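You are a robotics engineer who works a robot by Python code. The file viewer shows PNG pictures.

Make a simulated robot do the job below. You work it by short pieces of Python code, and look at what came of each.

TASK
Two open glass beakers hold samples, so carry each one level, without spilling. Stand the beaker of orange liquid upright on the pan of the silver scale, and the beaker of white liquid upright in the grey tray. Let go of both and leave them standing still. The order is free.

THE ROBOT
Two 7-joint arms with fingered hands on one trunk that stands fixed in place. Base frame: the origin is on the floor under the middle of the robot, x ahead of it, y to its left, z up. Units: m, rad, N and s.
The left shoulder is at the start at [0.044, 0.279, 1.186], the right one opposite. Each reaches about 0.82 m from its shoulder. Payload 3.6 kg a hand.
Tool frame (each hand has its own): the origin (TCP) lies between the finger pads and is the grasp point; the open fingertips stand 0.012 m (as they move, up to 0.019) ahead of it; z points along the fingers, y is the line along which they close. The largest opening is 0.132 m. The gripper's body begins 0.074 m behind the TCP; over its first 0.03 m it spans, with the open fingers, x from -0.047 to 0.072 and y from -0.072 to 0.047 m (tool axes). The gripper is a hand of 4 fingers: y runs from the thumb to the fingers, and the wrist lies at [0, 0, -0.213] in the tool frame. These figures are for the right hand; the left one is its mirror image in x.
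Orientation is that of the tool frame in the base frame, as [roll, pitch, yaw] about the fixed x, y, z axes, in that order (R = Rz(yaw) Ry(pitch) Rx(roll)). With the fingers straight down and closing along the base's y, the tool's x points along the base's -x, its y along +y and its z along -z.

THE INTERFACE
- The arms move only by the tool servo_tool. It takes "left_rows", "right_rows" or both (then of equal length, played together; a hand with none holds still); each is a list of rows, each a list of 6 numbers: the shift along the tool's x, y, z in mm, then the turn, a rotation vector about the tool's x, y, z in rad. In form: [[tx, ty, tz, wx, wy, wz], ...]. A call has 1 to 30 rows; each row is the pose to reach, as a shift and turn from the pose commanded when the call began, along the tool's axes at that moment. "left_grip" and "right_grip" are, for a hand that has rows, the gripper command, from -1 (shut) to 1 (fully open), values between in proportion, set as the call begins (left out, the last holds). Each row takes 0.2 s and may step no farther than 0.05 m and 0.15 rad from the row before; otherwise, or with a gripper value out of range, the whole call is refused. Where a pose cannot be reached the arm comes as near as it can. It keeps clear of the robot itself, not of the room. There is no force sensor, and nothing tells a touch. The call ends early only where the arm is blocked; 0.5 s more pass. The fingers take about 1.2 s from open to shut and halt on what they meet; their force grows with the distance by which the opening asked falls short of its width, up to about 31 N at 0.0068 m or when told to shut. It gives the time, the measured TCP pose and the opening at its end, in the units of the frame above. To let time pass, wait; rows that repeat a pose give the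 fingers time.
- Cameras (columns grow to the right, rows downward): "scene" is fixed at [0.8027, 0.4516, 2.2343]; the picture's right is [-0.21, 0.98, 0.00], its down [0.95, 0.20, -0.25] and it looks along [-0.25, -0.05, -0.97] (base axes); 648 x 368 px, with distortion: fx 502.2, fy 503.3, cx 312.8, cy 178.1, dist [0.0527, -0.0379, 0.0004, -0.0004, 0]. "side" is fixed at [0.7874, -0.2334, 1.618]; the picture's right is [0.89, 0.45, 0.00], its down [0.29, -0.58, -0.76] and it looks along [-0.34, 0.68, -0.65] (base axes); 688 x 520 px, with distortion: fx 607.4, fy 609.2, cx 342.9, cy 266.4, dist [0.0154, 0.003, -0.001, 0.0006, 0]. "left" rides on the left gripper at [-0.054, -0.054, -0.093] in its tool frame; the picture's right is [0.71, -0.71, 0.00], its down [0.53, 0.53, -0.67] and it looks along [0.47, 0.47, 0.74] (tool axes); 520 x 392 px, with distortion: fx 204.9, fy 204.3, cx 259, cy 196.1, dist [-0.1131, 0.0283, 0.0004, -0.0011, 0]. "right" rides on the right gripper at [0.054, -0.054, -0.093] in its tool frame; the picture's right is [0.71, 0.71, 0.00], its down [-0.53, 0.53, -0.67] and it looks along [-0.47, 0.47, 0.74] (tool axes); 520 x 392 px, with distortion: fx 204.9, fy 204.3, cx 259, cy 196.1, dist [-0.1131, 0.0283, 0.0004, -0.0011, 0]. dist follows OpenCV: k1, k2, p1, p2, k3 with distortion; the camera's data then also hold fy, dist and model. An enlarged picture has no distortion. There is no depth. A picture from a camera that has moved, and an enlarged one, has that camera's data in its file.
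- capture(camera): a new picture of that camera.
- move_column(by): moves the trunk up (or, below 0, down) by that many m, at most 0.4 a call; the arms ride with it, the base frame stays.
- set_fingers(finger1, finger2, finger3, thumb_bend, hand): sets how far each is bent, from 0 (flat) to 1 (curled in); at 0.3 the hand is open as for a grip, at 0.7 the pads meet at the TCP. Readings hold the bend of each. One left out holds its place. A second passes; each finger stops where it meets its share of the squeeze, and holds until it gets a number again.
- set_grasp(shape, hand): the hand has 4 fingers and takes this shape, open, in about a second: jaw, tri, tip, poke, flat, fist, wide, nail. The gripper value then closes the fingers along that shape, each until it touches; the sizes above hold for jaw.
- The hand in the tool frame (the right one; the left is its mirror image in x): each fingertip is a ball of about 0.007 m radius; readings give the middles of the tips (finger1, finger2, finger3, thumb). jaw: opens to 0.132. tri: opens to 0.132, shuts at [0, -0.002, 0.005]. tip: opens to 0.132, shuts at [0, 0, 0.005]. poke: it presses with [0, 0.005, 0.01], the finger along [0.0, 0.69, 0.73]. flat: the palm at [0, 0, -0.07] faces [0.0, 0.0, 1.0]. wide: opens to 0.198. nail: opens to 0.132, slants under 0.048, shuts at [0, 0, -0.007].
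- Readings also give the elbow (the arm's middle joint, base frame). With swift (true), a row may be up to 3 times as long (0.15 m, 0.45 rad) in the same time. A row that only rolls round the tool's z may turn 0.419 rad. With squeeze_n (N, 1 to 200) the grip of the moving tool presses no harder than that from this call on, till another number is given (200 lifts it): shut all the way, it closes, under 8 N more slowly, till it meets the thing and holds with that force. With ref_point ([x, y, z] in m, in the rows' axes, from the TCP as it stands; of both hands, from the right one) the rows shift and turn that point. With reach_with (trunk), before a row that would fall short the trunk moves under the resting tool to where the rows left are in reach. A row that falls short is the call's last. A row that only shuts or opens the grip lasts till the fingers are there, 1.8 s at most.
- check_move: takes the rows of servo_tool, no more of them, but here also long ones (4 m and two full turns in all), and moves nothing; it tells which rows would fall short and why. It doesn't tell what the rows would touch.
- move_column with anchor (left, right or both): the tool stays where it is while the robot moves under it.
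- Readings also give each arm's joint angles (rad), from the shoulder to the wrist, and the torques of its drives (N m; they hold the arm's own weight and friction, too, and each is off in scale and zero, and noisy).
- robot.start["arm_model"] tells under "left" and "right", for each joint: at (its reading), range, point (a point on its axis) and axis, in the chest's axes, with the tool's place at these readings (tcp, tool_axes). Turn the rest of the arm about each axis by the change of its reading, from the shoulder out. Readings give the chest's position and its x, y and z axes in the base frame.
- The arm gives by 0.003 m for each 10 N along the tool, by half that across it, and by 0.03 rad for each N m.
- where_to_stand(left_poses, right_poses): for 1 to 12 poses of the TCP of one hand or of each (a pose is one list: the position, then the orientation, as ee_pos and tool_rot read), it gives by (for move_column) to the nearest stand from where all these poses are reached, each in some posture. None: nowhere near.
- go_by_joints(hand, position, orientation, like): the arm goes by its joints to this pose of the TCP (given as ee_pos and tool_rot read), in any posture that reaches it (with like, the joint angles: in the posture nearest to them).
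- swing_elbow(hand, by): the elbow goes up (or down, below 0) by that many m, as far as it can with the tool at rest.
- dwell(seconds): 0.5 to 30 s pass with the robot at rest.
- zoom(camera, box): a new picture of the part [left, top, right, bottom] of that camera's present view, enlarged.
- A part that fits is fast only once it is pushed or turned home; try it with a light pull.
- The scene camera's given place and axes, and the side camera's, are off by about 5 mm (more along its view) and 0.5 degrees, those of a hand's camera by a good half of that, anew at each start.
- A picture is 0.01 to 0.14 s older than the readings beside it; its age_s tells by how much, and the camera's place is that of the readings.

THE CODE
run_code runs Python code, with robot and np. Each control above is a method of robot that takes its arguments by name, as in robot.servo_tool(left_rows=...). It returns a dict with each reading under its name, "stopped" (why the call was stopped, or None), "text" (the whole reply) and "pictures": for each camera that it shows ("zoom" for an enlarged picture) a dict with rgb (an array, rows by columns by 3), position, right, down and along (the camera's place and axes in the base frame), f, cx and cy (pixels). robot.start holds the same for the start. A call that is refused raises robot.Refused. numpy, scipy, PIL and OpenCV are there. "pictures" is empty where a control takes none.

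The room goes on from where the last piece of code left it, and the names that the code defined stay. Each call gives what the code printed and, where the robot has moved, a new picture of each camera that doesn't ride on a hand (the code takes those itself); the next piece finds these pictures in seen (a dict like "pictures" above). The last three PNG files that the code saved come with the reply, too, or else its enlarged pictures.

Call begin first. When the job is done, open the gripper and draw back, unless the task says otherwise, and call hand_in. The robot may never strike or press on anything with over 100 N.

Request:
begin()

```text
The code runs in /workdir/runs/start0.
time: 0.0
left_ee_pos: [0.4089, 0.4348, 1.16]
left_tool_rot: [-3.141, 0.0, 3.141]
left_opening: 0.1316
left_shape: jaw
left_bend: [0.3, 0.3, 0.3, 0.3]
left_fingertips: [[-0.0732, -0.0005, 0.0057], [0.0002, 0.0732, 0.0051], [0.0732, 0.0003, 0.0051], [-0.001, -0.0723, 0.0048]]
left_joint angles: [1.234, 1.487, -0.656, 1.707, -1.339, 2.011, -0.977]
left_joint torques: [12.11, 7.02, 6.45, -1.19, -0.07, -0.08, 0.0]
left_elbow: [0.1776, 0.5541, 1.2457]
right_ee_pos: [0.4182, 0.0152, 1.0946]
right_tool_rot: [-3.142, -0.001, -3.141]
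right_opening: 0.1319
right_shape: jaw
right_bend: [0.3, 0.3, 0.3, 0.3]
right_fingertips: [[0.072, -0.0002, 0.0052], [0.0003, 0.0724, 0.0045], [-0.0722, 0.0001, 0.0049], [-0.0003, -0.0731, 0.0045]]
right_joint angles: [1.649, 0.344, -0.984, 1.456, 1.607, -1.866, -0.119]
right_joint torques: [20.47, 0.74, 7.58, -0.23, 0.1, 0.01, 0.03]
right_elbow: [0.3569, -0.2515, 1.2253]
trunk travel left (down, up): [-0.45, 0.226]
chest position: [0.0057, -0.0001, 1.1737]
chest axes: [[0.9998, 0.0, -0.0218], [0.0, 1.0, -0.0001], [0.0218, 0.0001, 0.9998]]
at 0 s; pictures: scene, side
```

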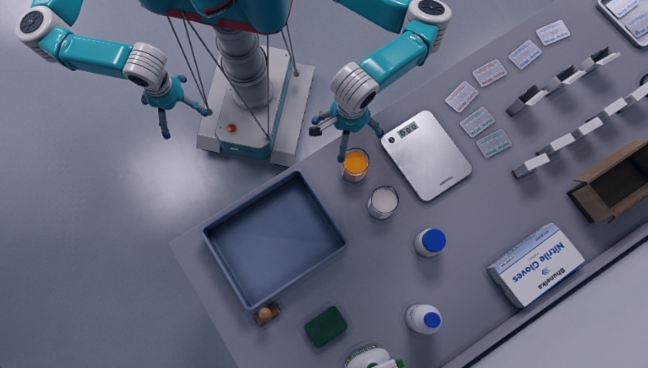

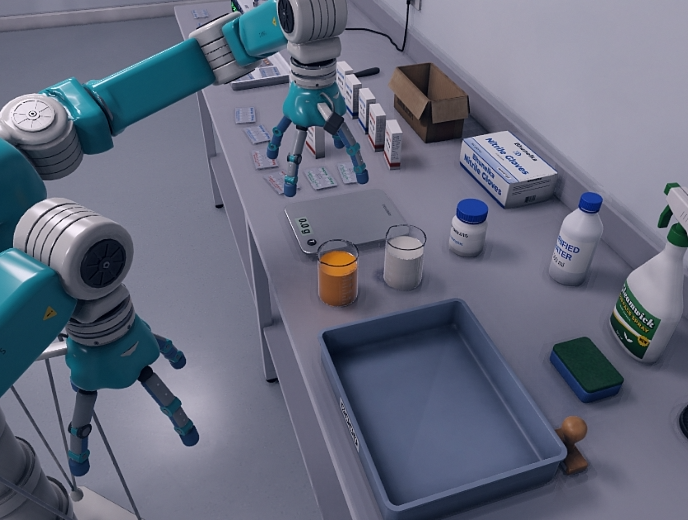

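```python
from PIL import Image
import cv2
print(robot.start.keys())
for k,v in robot.start['pictures'].items():
    print(k,{a:b for a,b in v.items() if a!='rgb'})
print(robot.start['arm_model'])
z1=robot.zoom(camera='scene',box=[320,100,480,240])
z2=robot.zoom(camera='side',box=[270,170,450,330])
for z in (z1,z2):
    for k,v in z['pictures'].items():
        print(k,v['rgb'].shape,{a:b for a,b in v.items() if a!='rgb'})
```

```text
dict_keys(['stopped', 'text', 'time', 'left_ee_pos', 'left_tool_rot', 'left_opening', 'left_shape', 'left_bend', 'left_fingertips', 'left_joint angles', 'left_joint torques', 'left_elbow', 'right_ee_pos', 'right_tool_rot', 'right_opening', 'right_shape', 'right_bend', 'right_fingertips', 'right_joint angles', 'right_joint torques', 'right_elbow', 'trunk travel left (down, up)', 'chest position', 'chest axes', 'pictures', 'arm_model'])
scene {'position': array([0.8027, 0.4516, 2.2343]), 'right': array([-0.2057,  0.9786,  0.    ]), 'down': array([ 0.947,  0.199, -0.252]), 'along': array([-0.2466, -0.0518, -0.9677]), 'f': 502.2, 'cx': 312.8, 'cy': 178.1, 'fy': 503.3, 'dist': array([ 0.0527, -0.0379,  0.0004, -0.0004,  0.    ]), 'model': 'radial', 'age_s': 0.076}
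right {'position': array([ 0.3645, -0.0382,  1.1871]), 'right': array([-7.080e-01,  7.062e-01, -1.000e-04]), 'down': array([0.5257, 0.5271, 0.6677]), 'along': array([ 0.4716,  0.4727, -0.7444]), 'f': 204.9, 'cx': 259.0, 'cy': 196.1, 'fy': 204.3, 'dist': array([-0.1131,  0.0283,  0.0004, -0.0011,  0.    ]), 'model': 'radial', 'age_s': 0.079}
left {'position': array([0.4632, 0.3806, 1.2532]), 'right': array([-0.7074, -0.7068,  0.0008]), 'down': array([-0.5249,  0.5262,  0.669 ]), 'along': array([-0.4733,  0.4728, -0.7433]), 'f': 204.9, 'cx': 259.0, 'cy': 196.1, 'fy': 204.3, 'dist': array([-0.1131,  0.0283,  0.0004, -0.0011,  0.    ]), 'model': 'radial', 'age_s': 0.089}
side {'position': array([ 0.7874, -0.2334,  1.618 ]), 'right': array([0.892, 0.452, 0.   ]), 'down': array([ 0.2935, -0.5793, -0.7604]), 'along': array([-0.3437,  0.6783, -0.6494]), 'f': 607.4, 'cx': 342.9, 'cy': 266.4, 'fy': 609.2, 'dist': array([ 0.0154,  0.003 , -0.001 ,  0.0006,  0.    ]), 'model': 'radial', 'age_s': 0.089}
{'left': {'at': [1.23412, 1.48685, -0.65677, 1.70746, -1.33884, 2.01114, -0.97686], 'range': [[-1.15192, 2.96706], [-0.40143, 2.56563], [-2.56563, 2.56563], [0.03491, 2.51327], [-2.86234, 2.86234], [-2.00713, 2.00713], [-3.00197, 3.00197]], 'point': [[0.0189, 0.2145, 0.0015], [0.0379, 0.2786, 0.0144], [0.071, 0.3649, 0.029], [0.1713, 0.5551, 0.0768], [0.2529, 0.5336, 0.124], [0.3978, 0.4345, 0.2107], [0.3991, 0.4345, 0.1557]], 'axis': [[0.0003, -0.9553, -0.2956], [0.3296, -0.279, 0.902], [-0.3533, -0.9224, -0.1562], [0.4922, -0.0413, -0.8695], [-0.74, 0.5062, -0.443], [0.5593, 0.8289, 0.0129], [-0.0226, -0.0003, 0.9997]], 'slides': [False, False, False, False, False, False, False], 'tcp': [0.4026, 0.4345, -0.0021], 'tool_axes': [[-0.9997, -0.0003, -0.0226], [-0.0003, 1.0, 0.0003], [0.0226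, 0.0003, -0.9997]]}, 'right': {'at': [1.64986, 0.34418, -0.98367, 1.45613, 1.60692, -1.86558, -0.11868], 'range': [[-1.15192, 2.96706], [-0.40143, 2.56563], [-2.56563, 2.56563], [0.03491, 2.51327], [-2.86234, 2.86234], [-2.00713, 2.00713], [-3.00197, 3.00197]], 'point': [[0.0189, -0.2147, 0.0015], [0.0389, -0.2763, 0.0222], [0.1322, -0.278, 0.0306], [0.3494, -0.2542, 0.0584], [0.3881, -0.1704, 0.087], [0.409, 0.0157, 0.1444], [0.4102, 0.0157, 0.0894]], 'axis': [[-0.0003, -0.9554, 0.2955], [0.0799, -0.2945, -0.9523], [0.9958, -0.0189, 0.0894], [-0.0911, -0.2841, 0.9545], [0.1066, 0.9502, 0.293], [0.9928, -0.118, 0.0217], [0.0219, 0.0001, -0.9998]], 'slides': [False, False, False, False, False, False, False], 'tcp': [0.4137, 0.0157, -0.0684], 'tool_axes': [[-0.9998, -0.0004, -0.0219], [-0.0004, 1.0, 0.0], [0.0219, 0.0001, -0.9998]]}}
zoom (372, 648, 3) {'position': array([0.8027, 0.4516, 2.2343]), 'right': array([-0.2057,  0.9786,  0.    ]), 'down': array([ 0.947,  0.199, -0.252]), 'along': array([-0.2466, -0.0518, -0.9677]), 'f': 1339.2, 'cx': 92.4, 'cy': 207.5, 'age_s': 0.076}
zoom (516, 688, 3) {'position': array([ 0.7874, -0.2334,  1.618 ]), 'right': array([0.892, 0.452, 0.   ]), 'down': array([ 0.2935, -0.5793, -0.7604]), 'along': array([-0.3437,  0.6783, -0.6494]), 'f': 1965.1, 'cx': 288.7, 'cy': 310.7, 'age_s': 0.089}
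at 0 s; pictures: 002_zoom.png, 003_zoom.png
```

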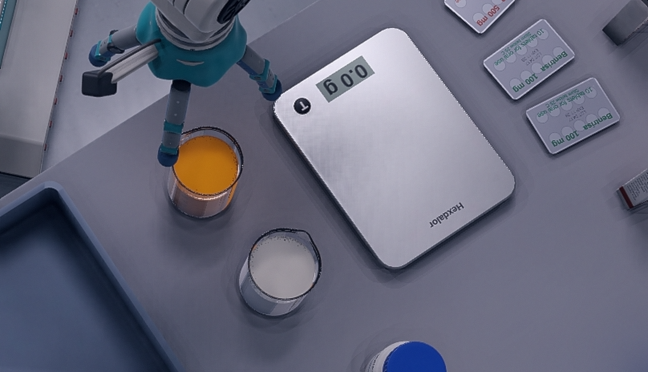

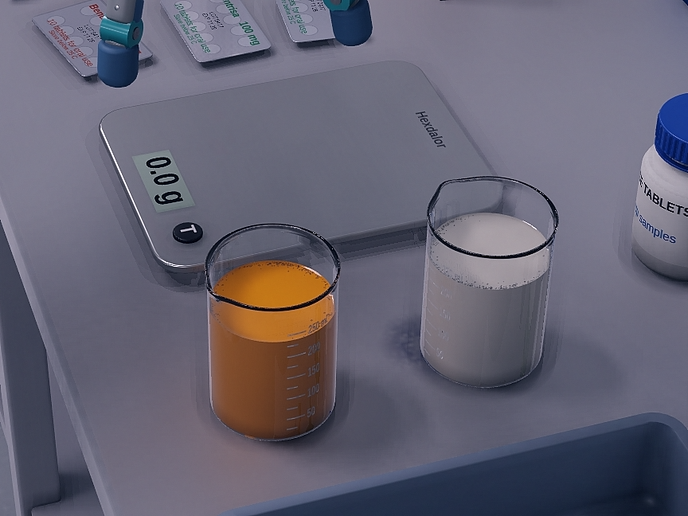

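```python
from scipy.spatial.transform import Rotation as Rot
from scipy.optimize import least_squares
def ray(cam,u,v):
    fy=cam.get('fy',cam['f'])
    if 'dist' in cam and cam['dist'] is not None:
        K=np.array([[cam['f'],0,cam['cx']],[0,fy,cam['cy']],[0,0,1.]])
        p=cv2.undistortPointsIter(np.array([[[u,v]]],float),K,np.array(cam['dist']),None,None,(3,100,1e-9))[0,0]
    else:
        p=np.array([(u-cam['cx'])/cam['f'],(v-cam['cy'])/fy])
    d=p[0]*cam['right']+p[1]*cam['down']+cam['along']
    return np.array(cam['position']),d/np.linalg.norm(d)
def proj(cam,P):
    P=np.atleast_2d(P)-cam['position']
    c=np.stack([P@cam['right'],P@cam['down'],P@cam['along']],1)
    x=c[:,0]/c[:,2];y=c[:,1]/c[:,2]
    if 'dist' in cam and cam['dist'] is not None:
        k1,k2,p1,p2,k3=cam['dist'];r2=x*x+y*y;g=1+k1*r2+k2*r2*r2+k3*r2**3
        x,y=x*g+2*p1*x*y+p2*(r2+2*x*x),y*g+p1*(r2+2*y*y)+2*p2*x*y
    return np.stack([x*cam['f']+cam['cx'],y*cam.get('fy',cam['f'])+cam['cy']],1)
def onz(cam,u,v,z):
    o,d=ray(cam,u,v);return o+d*(z-o[2])/d[2]
def tri(*obs):
    A=np.zeros((3,3));b=np.zeros(3);rs=[]
    for cam,u,v in obs:
        o,d=ray(cam,u,v);M=np.eye(3)-np.outer(d,d);A+=M;b+=M@o;rs.append((o,M))
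    P=np.linalg.solve(A,b)
    return P,[float(np.linalg.norm(M@(P-o))) for o,M in rs]
Z1=z1['pictures']['zoom'];Z2=z2['pictures']['zoom']
np.set_printoptions(precision=4,suppress=True)
print('orange rim',tri((Z1,207,160),(Z2,273,267)))
print('white rim',tri((Z1,284,264),(Z2,492,218)))
print('T',tri((Z1,302,106),(Z2,187,233)))
print('hex',tri((Z1,447,216),(Z2,430,130)))
print('disp',tri((Z1,345,78),(Z2,163,181)))
def save(pic,name,s=1):
    im=Image.fromarray(pic['rgb'])
    if s!=1: im=im.resize((int(im.width*s),int(im.height*s)),Image.LANCZOS)
    im.save(name)
L0=robot.capture(camera='left')['pictures']['left'];save(L0,'l.png',2)
R0=robot.capture(camera='right')['pictures']['right'];save(R0,'r.png',2)
save(robot.start['pictures']['scene'],'s.png',2)
```

```text
orange rim (array([0.4098, 0.4856, 0.9569]), [0.003761132315788429, 0.003761132315788415])
white rim (array([0.4978, 0.5783, 0.9564]), [0.003389896045256007, 0.003389896045255945])
T (array([0.305 , 0.5755, 0.8791]), [0.0030508779736671456, 0.003050877973667225])
hex (array([0.3924, 0.7441, 0.877 ]), [0.002782194719099024, 0.0027821947190990004])
disp (array([0.2647, 0.6156, 0.8785]), [0.0036855392953132568, 0.0036855392953132715])
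at 0 s; pictures: l.png, r.png, s.png
```

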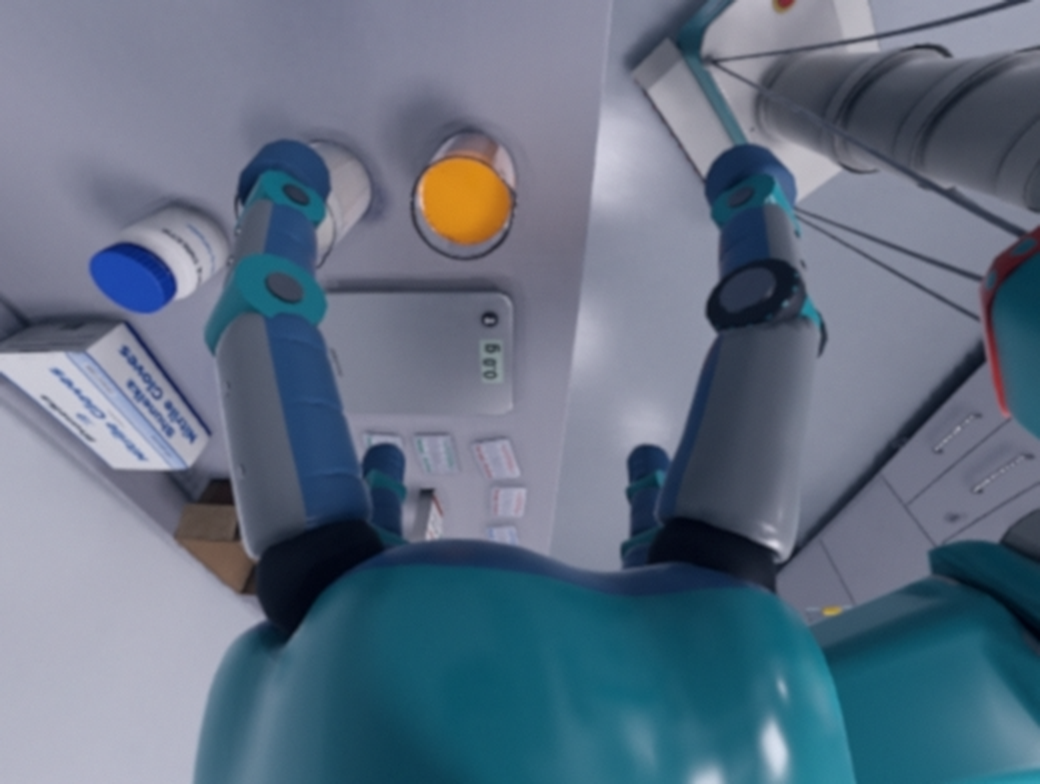

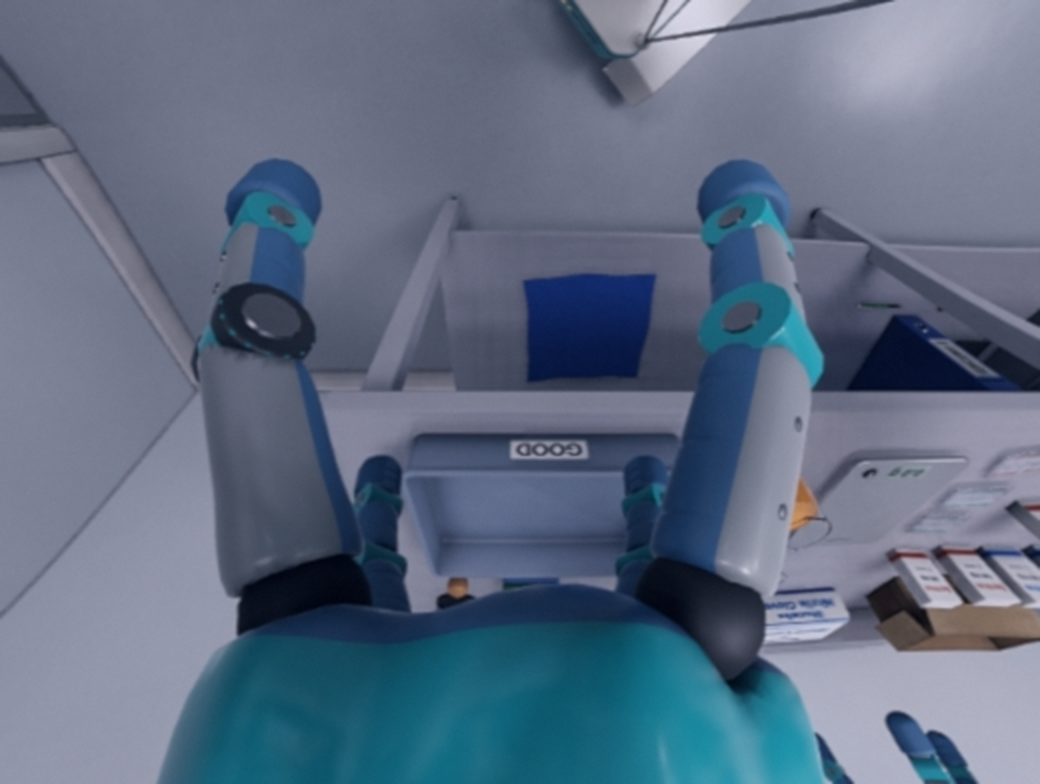

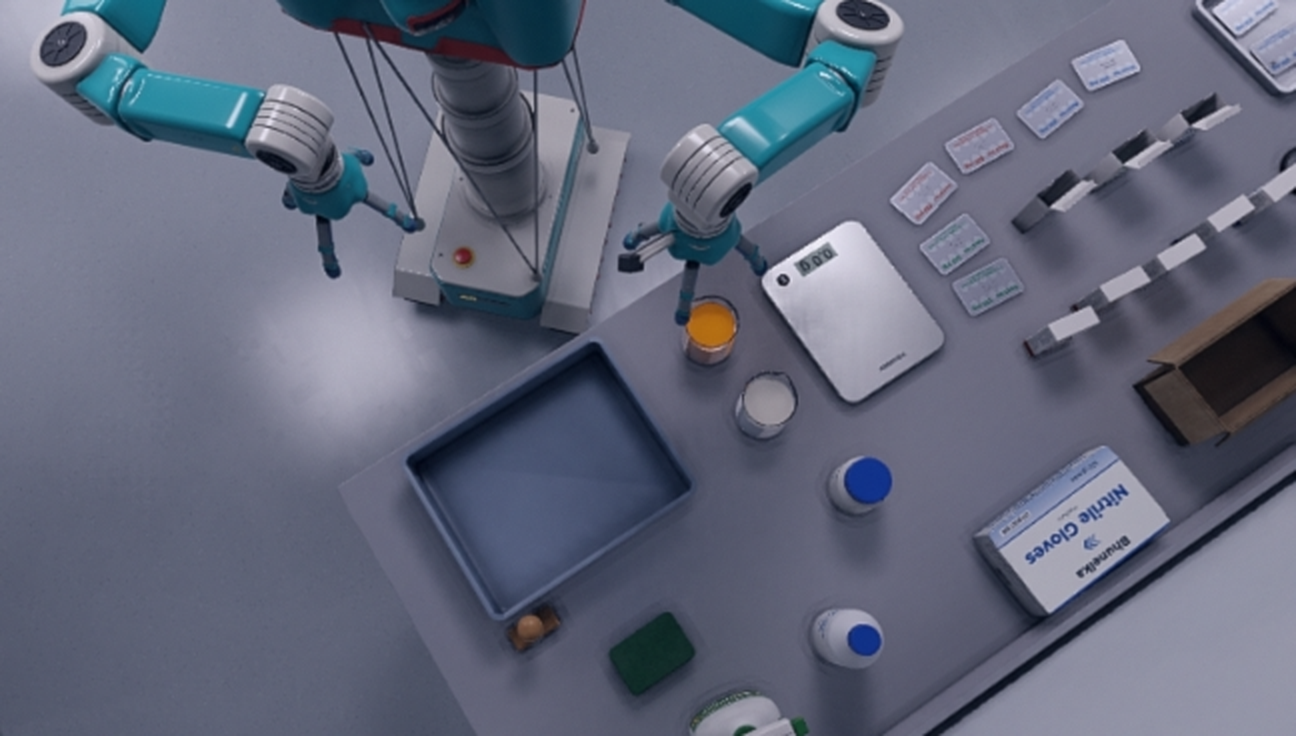

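```python
def zoom(cam,box,name=None):
    p=robot.zoom(camera=cam,box=box)['pictures']['zoom']
    if name: save(p,name)
    return p
ZL=zoom('left',[110,50,290,215],'a.png')
ZT=zoom('side',[300,280,600,520],'b.png')
ZF=zoom('side',[200,0,400,150],'c.png')
for z in (ZL,ZT,ZF): print(z['rgb'].shape,{a:b for a,b in z.items() if a!='rgb'})
```

```text
(392, 520, 3) {'position': array([0.4632, 0.3806, 1.2532]), 'right': array([-0.7074, -0.7068,  0.0008]), 'down': array([-0.5249,  0.5262,  0.669 ]), 'along': array([-0.4733,  0.4728, -0.7433]), 'f': 439.8, 'cx': 401.1, 'cy': 348.5, 'age_s': 0.089}
(516, 688, 3) {'position': array([ 0.7874, -0.2334,  1.618 ]), 'right': array([0.892, 0.452, 0.   ]), 'down': array([ 0.2935, -0.5793, -0.7604]), 'along': array([-0.3437,  0.6783, -0.6494]), 'f': 1311.7, 'cx': 113.6, 'cy': -29.4, 'age_s': 0.089}
(516, 688, 3) {'position': array([ 0.7874, -0.2334,  1.618 ]), 'right': array([0.892, 0.452, 0.   ]), 'down': array([ 0.2935, -0.5793, -0.7604]), 'along': array([-0.3437,  0.6783, -0.6494]), 'f': 2092.0, 'cx': 491.5, 'cy': 912.9, 'age_s': 0.089}
at 0 s; pictures: a.png, b.png, c.png
```

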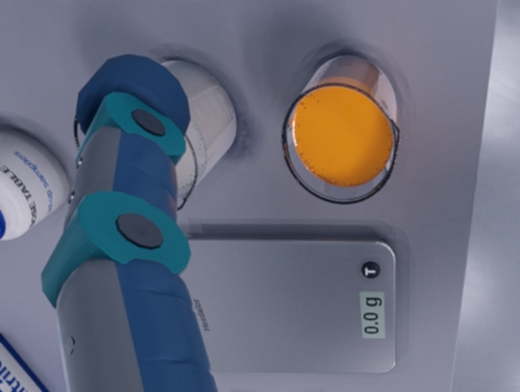

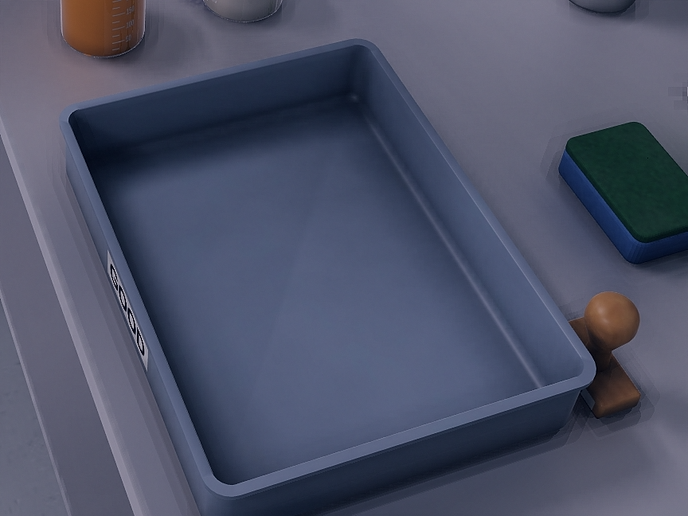

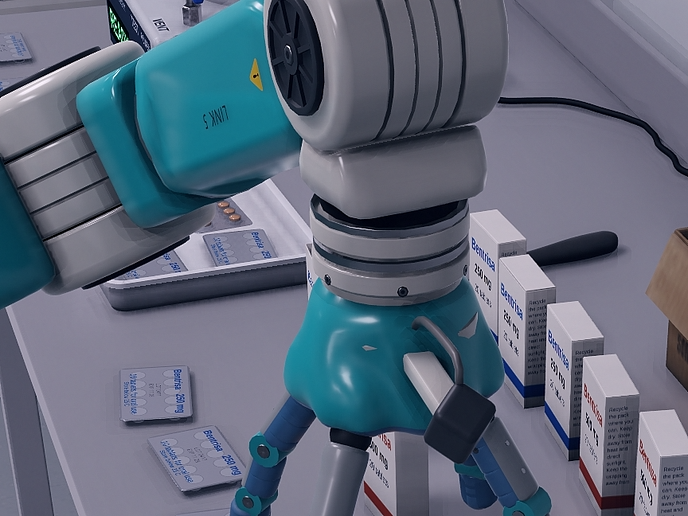

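```python
S0=robot.start['pictures']['scene'];D0=robot.start['pictures']['side']
print('orange rim L+side',tri((ZL,340,143),(Z2,273,266)))
print('orange rim L+scene',tri((ZL,340,143),(Z1,207,160)))
print('T L+side',tri((ZL,371,270),(Z2,187,233)))
print('T L+scene',tri((ZL,371,270),(Z1,302,106)))
def circ(cam,pts,z):
    P=np.array([onz(cam,u,v,z)[:2] for u,v in pts])
    r=least_squares(lambda x:np.linalg.norm(P-x[:2],axis=1)-x[2],[*P.mean(0),.03])
    return r.x,r.fun
for z in (.95,.957,.964):
    print(z,'O side',circ(Z2,[(206,267),(341,265),(273,224),(275,309),(320,234),(228,235),(322,298)],z)[0])
    print(z,'O left',circ(ZL,[(283,140),(340,84),(343,203),(300,183),(382,186),(297,102)],z)[0])
    print(z,'W side',circ(Z2,[(428,217),(558,220),(490,177),(495,257),(540,190),(450,247),(540,247)],z)[0])
for z in (.855,.86,.865,.87):
    print(z,'O bottom front',onz(Z2,274,442,z),'W',onz(Z2,480,388,z))
# tray rim corners
for (a,b) in [((594/2,340/2),(60,112)),((692/2,486/2),(368,38)),((502/2,619/2),(597,378)),((403/2,462/2),(220,500))]:
    print('tray',tri((S0,*a),(ZT,*b)))
for u,v in [(271,104),(398,24),(519,186),(392,273)]: print('scale',onz(Z1,u,v,.878))
print('blister',tri((Z1,574,116),(Z2,310,10)), tri((Z1,529,59),(Z2,214,20)))
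print('sponge', tri((S0,652/2,652/2),(D0,587,364)))
print('bottle cap', tri((S0,868/2,480/2),(D0,472,207)))
print('water cap', tri((S0,864/2,639/2),(D0,592,199)))
```

```text
orange rim L+side (array([0.4274, 0.4641, 0.9782]), [0.0022766224695279723, 0.002276622469528103])
orange rim L+scene (array([0.4172, 0.4783, 0.9596]), [0.011828512371512546, 0.011828512371512721])
T L+side (array([0.3237, 0.5556, 0.8978]), [0.003172889932983543, 0.003172889932983437])
T L+scene (array([0.3033, 0.5767, 0.8596]), [0.008167540688004004, 0.008167540688004085])
0.95 O side [0.4099 0.4942 0.0365]
0.95 O left [0.4237 0.4769 0.0369]
0.95 W side [0.4982 0.5876 0.0365]
0.957 O side [0.4139 0.4866 0.0362]
0.957 O left [0.4246 0.4746 0.0361]
0.957 W side [0.5012 0.579  0.0361]
0.964 O side [0.4178 0.479  0.0358]
0.964 O left [0.4255 0.4724 0.0352]
0.964 W side [0.5043 0.5704 0.0357]
0.855 O bottom front [0.427  0.4599 0.855 ] W [0.5119 0.5523 0.855 ]
0.86 O bottom front [0.4293 0.4553 0.86  ] W [0.5137 0.5471 0.86  ]
0.865 O bottom front [0.4317 0.4508 0.865 ] W [0.5155 0.542  0.865 ]
0.87 O bottom front [0.4341 0.4462 0.87  ] W [0.5173 0.5368 0.87  ]
tray (array([0.4554, 0.3349, 0.9222]), [0.00041375463955993345, 0.00041375463955993085])
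tray (array([0.6272, 0.5021, 0.9304]), [0.004682000472226718, 0.004682000472226717])
tray (array([0.8413, 0.2975, 0.9114]), [0.006927165211747774, 0.006927165211747743])
tray (array([0.6705, 0.1228, 0.91  ]), [0.003657946609394381, 0.003657946609394199])
scale [0.306  0.5422 0.878 ]
scale [0.1875 0.6613 0.878 ]
scale [0.342  0.8129 0.878 ]
scale [0.4618 0.6964 0.878 ]
blister (array([0.2462, 0.8665, 0.8585]), [0.0011293532147365907, 0.0011293532147365803]) (array([0.1975, 0.8081, 0.8696]), [0.0026233867625460854, 0.0026233867625460737])
sponge (array([0.8399, 0.4928, 0.8879]), [0.004815680192122136, 0.004815680192122219])
bottle cap (array([0.5755, 0.7172, 0.9597]), [0.0025455828792075226, 0.0025455828792072662])
water cap (array([0.7713, 0.7227, 1.0345]), [0.00418162811665865, 0.004181628116658642])
at 0 s; pictures: none, as the robot has not moved
```

```python
last=robot.start
def Rof(r,h='left'): return Rot.from_euler('xyz',r[h+'_tool_rot'])
def Pof(r,h='left'): return np.array(r[h+'_ee_pos'])
RD=Rot.from_euler('xyz',[np.pi,0,np.pi])
def Rdown(yaw_deg): return Rot.from_euler('z',yaw_deg,degrees=True)*RD
def mkrows(p0,R0,p1,R1,n,smooth=True):
    dp=R0.inv().apply(np.array(p1)-p0)*1000;w=(R0.inv()*R1).as_rotvec()
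    t=np.arange(1,n+1)/n
    s=10*t**3-15*t**4+6*t**5 if smooth else t
    return [[*map(float,dp*a),*map(float,w*a)] for a in s]
def show(r,h='left'):
    R=Rof(r,h);z=R.apply([0,0,1]);x=R.apply([-1,0,0])
    print('t',r['time'],'stop',r['stopped'],'pos',r[h+'_ee_pos'],'tilt',np.round(np.degrees(z[:2]),2),'yaw',round(np.degrees(np.arctan2(x[1],x[0])),2),'open',r[h+'_opening'],'q',r[h+'_joint angles'],'elb',r[h+'_elbow'],'chest',r['chest position'])
def pose(p,yaw): return [*map(float,p),*map(float,Rdown(yaw).as_euler('xyz'))]
for p,y in [((.42,.48,.925),0),((.42,.48,1.05),0),((.33,.68,.945),0),((.505,.573,.925),20),((.505,.573,1.03),20),((.61,.33,.93),20),((.61,.33,1.03),20),((.648,.314,1.03),0)]:
    rows=mkrows(Pof(last),Rof(last),p,Rdown(y),8,False)
    print(p,y,robot.check_move(left_rows=rows)['text'])
last=robot.servo_tool(left_rows=[[0,0,0,0,0,0]]*3,left_grip=0.06)
show(last);print(last['left_fingertips'],last['left_bend'])
ZH=zoom('side',[240,70,400,210],'a.png')
```

```text
(0.42, 0.48, 0.925) 0 every row is in reach
left fingertips at the last pose, as now bent (base frame): [[0.492, 0.48, 0.922], [0.419, 0.553, 0.922], [0.346, 0.48, 0.921], [0.419, 0.407, 0.921]]
(0.42, 0.48, 1.05) 0 every row is in reach
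left fingertips at the last pose, as now bent (base frame): [[0.492, 0.48, 1.047], [0.419, 0.553, 1.047], [0.346, 0.48, 1.046], [0.419, 0.407, 1.046]]
(0.33, 0.68, 0.945) 0 every row is in reach
left fingertips at the last pose, as now bent (base frame): [[0.402, 0.68, 0.942], [0.329, 0.753, 0.942], [0.256, 0.68, 0.941], [0.329, 0.607, 0.941]]
(0.505, 0.573, 0.925) 20 every row is in reach
left fingertips at the last pose, as now bent (base frame): [[0.573, 0.598, 0.922], [0.479, 0.642, 0.922], [0.435, 0.548, 0.922], [0.529, 0.505, 0.922]]
(0.505, 0.573, 1.03) 20 every row is in reach
left fingertips at the last pose, as now bent (base frame): [[0.573, 0.598, 1.027], [0.479, 0.642, 1.027], [0.435, 0.548, 1.027], [0.529, 0.504, 1.027]]
(0.61, 0.33, 0.93) 20 every row is in reach
left fingertips at the last pose, as now bent (base frame): [[0.678, 0.355, 0.927], [0.584, 0.399, 0.927], [0.541, 0.305, 0.926], [0.634, 0.262, 0.926]]
(0.61, 0.33, 1.03) 20 every row is in reach
left fingertips at the last pose, as now bent (base frame): [[0.678, 0.355, 1.027], [0.584, 0.399, 1.027], [0.541, 0.305, 1.026], [0.634, 0.262, 1.026]]
(0.648, 0.314, 1.03) 0 left hand would fall short: row 8 (row 8: the arm is stretched; short by 0.003 m and 0.0 rad; no clear posture reaches the last pose from here; it does with the tool turned by [0.0, -0.262, 0.0] rad about the base axes; with reach_with the robot looks for a place from which the rows are in reach)
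left fingertips at the last pose, as now bent (base frame): [[0.72, 0.314, 1.027], [0.647, 0.387, 1.027], [0.574, 0.314, 1.026], [0.647, 0.241, 1.026]]
t 2.7 stop None pos [0.4083, 0.4336, 1.162] tilt [-0.06 -0.03] yaw -0.03 open 0.0694 q [1.237, 1.487, -0.656, 1.709, -1.335, 2.014, -0.974] elb [0.1776, 0.5541, 1.2457] chest [0.0057, -0.0002, 1.1737]
[[-0.0409, -0.0005, 0.0052], [-0.0001, 0.0416, 0.0056], [0.0421, 0.0002, 0.0047], [-0.0003, -0.0416, 0.0051]] [0.49, 0.49, 0.49, 0.49]
at 3 s; pictures: scene, side, a.png
```

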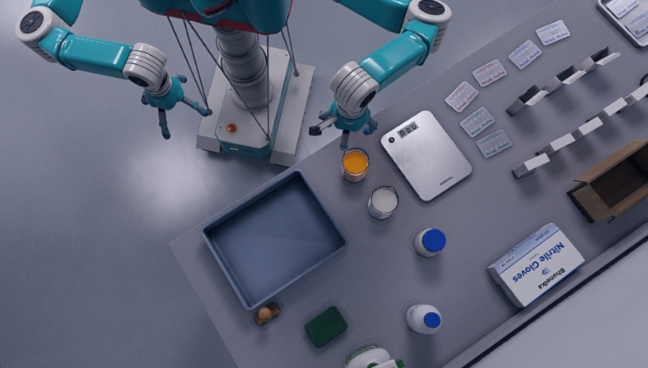

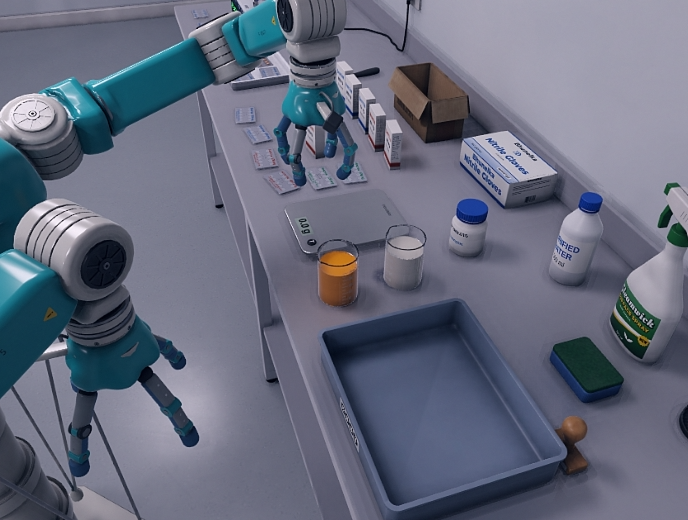

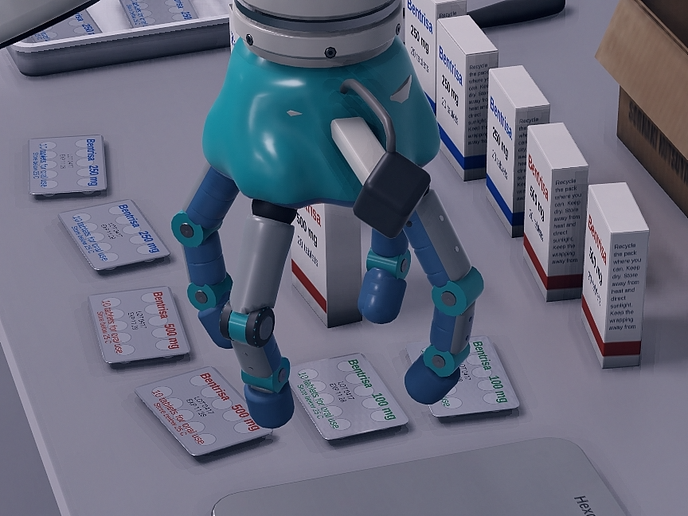

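```python
tipsH=Rof(last).apply(last['left_fingertips'])+Pof(last)
print(proj(ZH,tipsH))
def go(p,yaw,n=15,grip=None,hold=1,**kw):
    global last
    rows=mkrows(Pof(last),Rof(last),p,Rdown(yaw),n)
    rows+= [rows[-1]]*min(hold,30-n)
    if grip is not None: kw['left_grip']=grip
    last=robot.servo_tool(left_rows=rows,**kw)
    show(last)
    return last
views=[]
def view(name=None,box=[130,70,390,266]):
    p=zoom('left',box,None)
    p['tcp']=Pof(last);p['R']=Rof(last)
    views.append(p)
    if name: save(p,name,2)
    return p
go((.42,.48,1.06),0,12,grip=1)
v=view('a.png');
go((.42,.48,1.06),45,12)
v=view('b.png');
go((.42,.48,1.06),-45,18)
v=view('c.png');
```

```text
[[427.7741 374.9033]
 [384.9487 302.0869]
 [242.6025 322.6506]
 [283.1473 400.1658]]
t 6.4 stop None pos [0.4184, 0.48, 1.0594] tilt [-0.06 -0.03] yaw -0.03 open 0.1317 q [1.056, 1.592, -0.836, 1.723, -1.4, 1.688, -1.15] elb [0.146, 0.5722, 1.2357] chest [0.0052, 0.0005, 1.1732]
t 9.1 stop None pos [0.421, 0.4811, 1.0601] tilt [0.06 0.19] yaw 44.9 open 0.1317 q [1.11, 1.597, -0.901, 1.712, -1.389, 1.676, -0.374] elb [0.1482, 0.57, 1.2384] chest [0.004, -0.0009, 1.1732]
t 13.1 stop None pos [0.4213, 0.4811, 1.0595] tilt [ 0.06 -0.35] yaw -44.78 open 0.1317 q [1.047, 1.585, -0.815, 1.716, -1.4, 1.698, -1.932] elb [0.1485, 0.5702, 1.2314] chest [0.0038, -0.0009, 1.1732]
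at 13 s; pictures: scene, side, a.png, b.png, c.png
```

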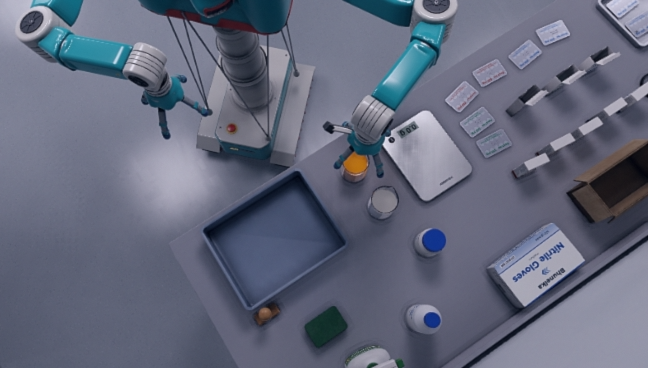

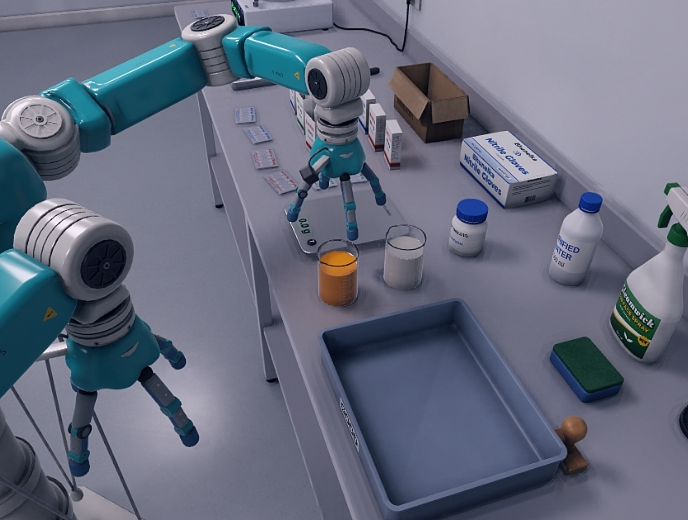

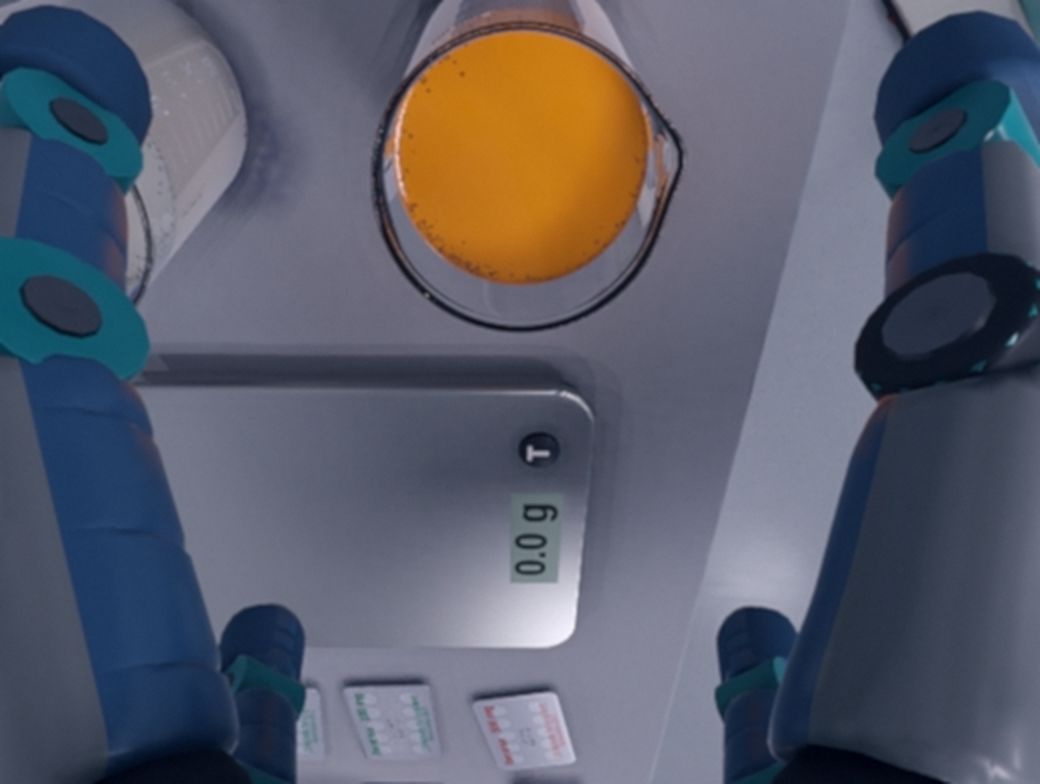

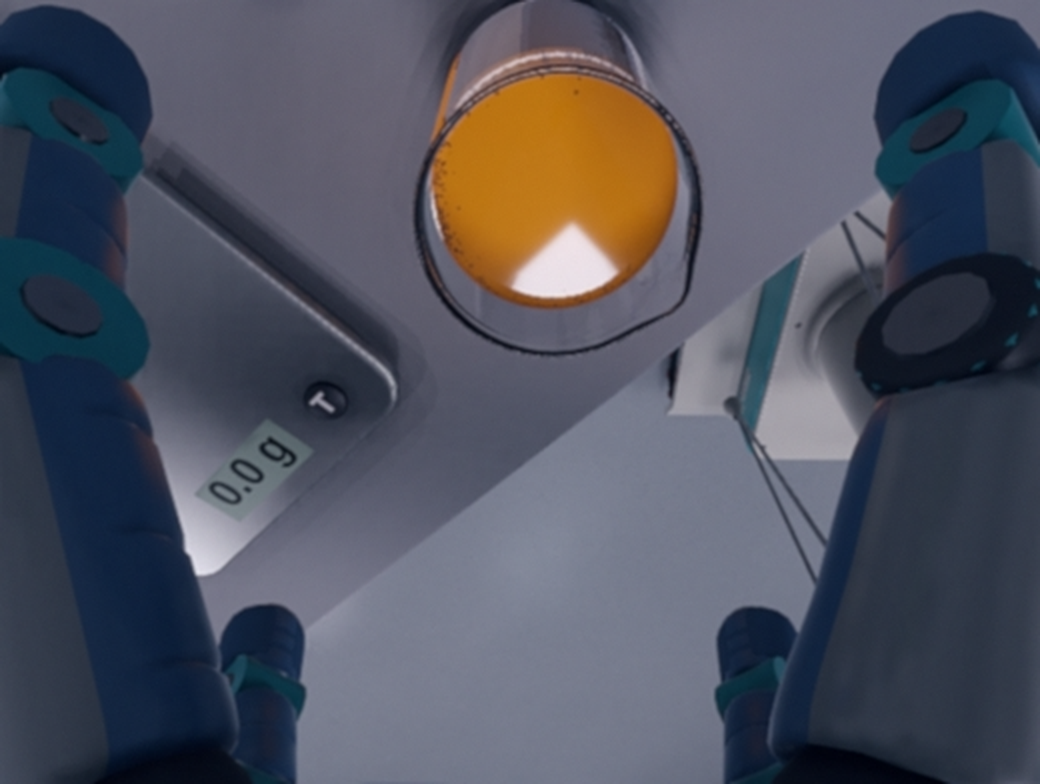

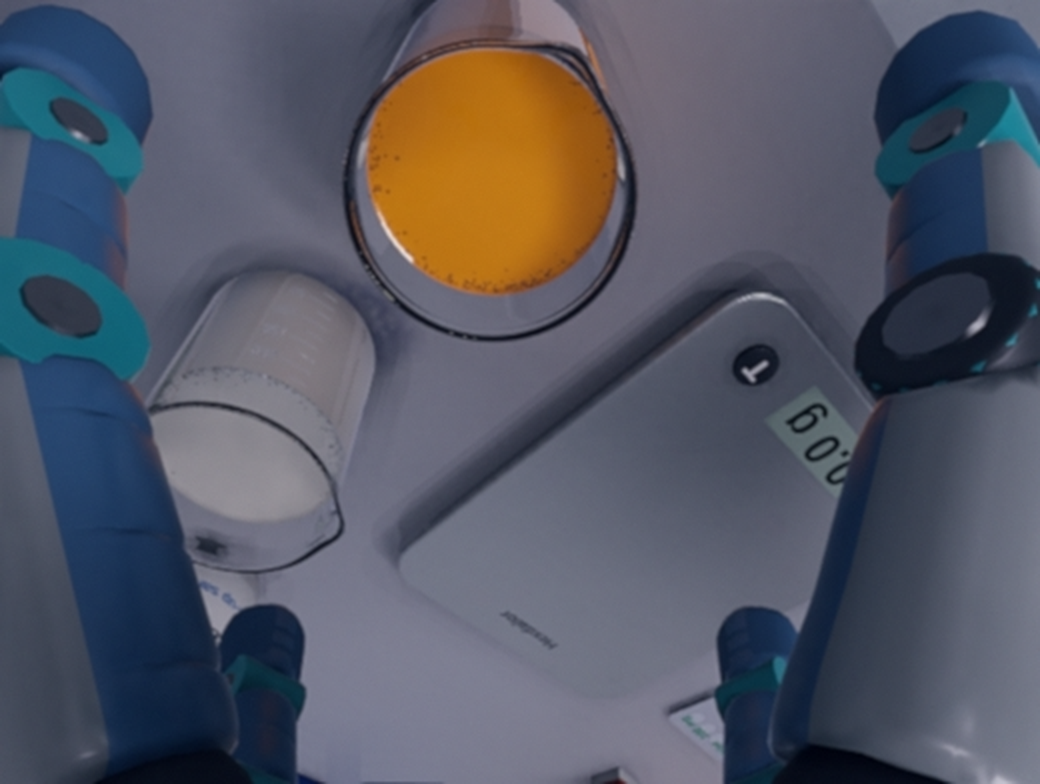

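```python
go((.51,.565,1.06),20,18)
v=view('a.png');
go((.33,.64,1.06),-20,18)
v=view('b.png',[110,30,410,256]);
go((.58,.36,1.08),0,22)
v=view('c.png',[90,10,430,266]);
```

```text
t 17.0 stop None pos [0.5093, 0.5621, 1.0608] tilt [-0.2  -0.11] yaw 20.09 open 0.1317 q [1.269, 1.312, -0.962, 1.018, -1.588, 1.773, -1.234] elb [0.2277, 0.5304, 1.2192] chest [0.006, -0.0007, 1.1714]
t 20.9 stop None pos [0.33, 0.6409, 1.059] tilt [0.35 0.46] yaw -20.09 open 0.1317 q [0.836, 1.977, -0.946, 1.546, -1.203, 1.473, -2.058] elb [0.0459, 0.5725, 1.2873] chest [0.0058, -0.0007, 1.1714]
t 26.0 stop None pos [0.5803, 0.3614, 1.0804] tilt [-0.23  0.03] yaw 0.15 open 0.1317 q [1.459, 0.937, -0.984, 1.028, -1.642, 1.84, -1.18] elb [0.3114, 0.4382, 1.2215] chest [0.0051, -0.0006, 1.174]
at 26 s; pictures: scene, side, a.png, b.png, c.png
```

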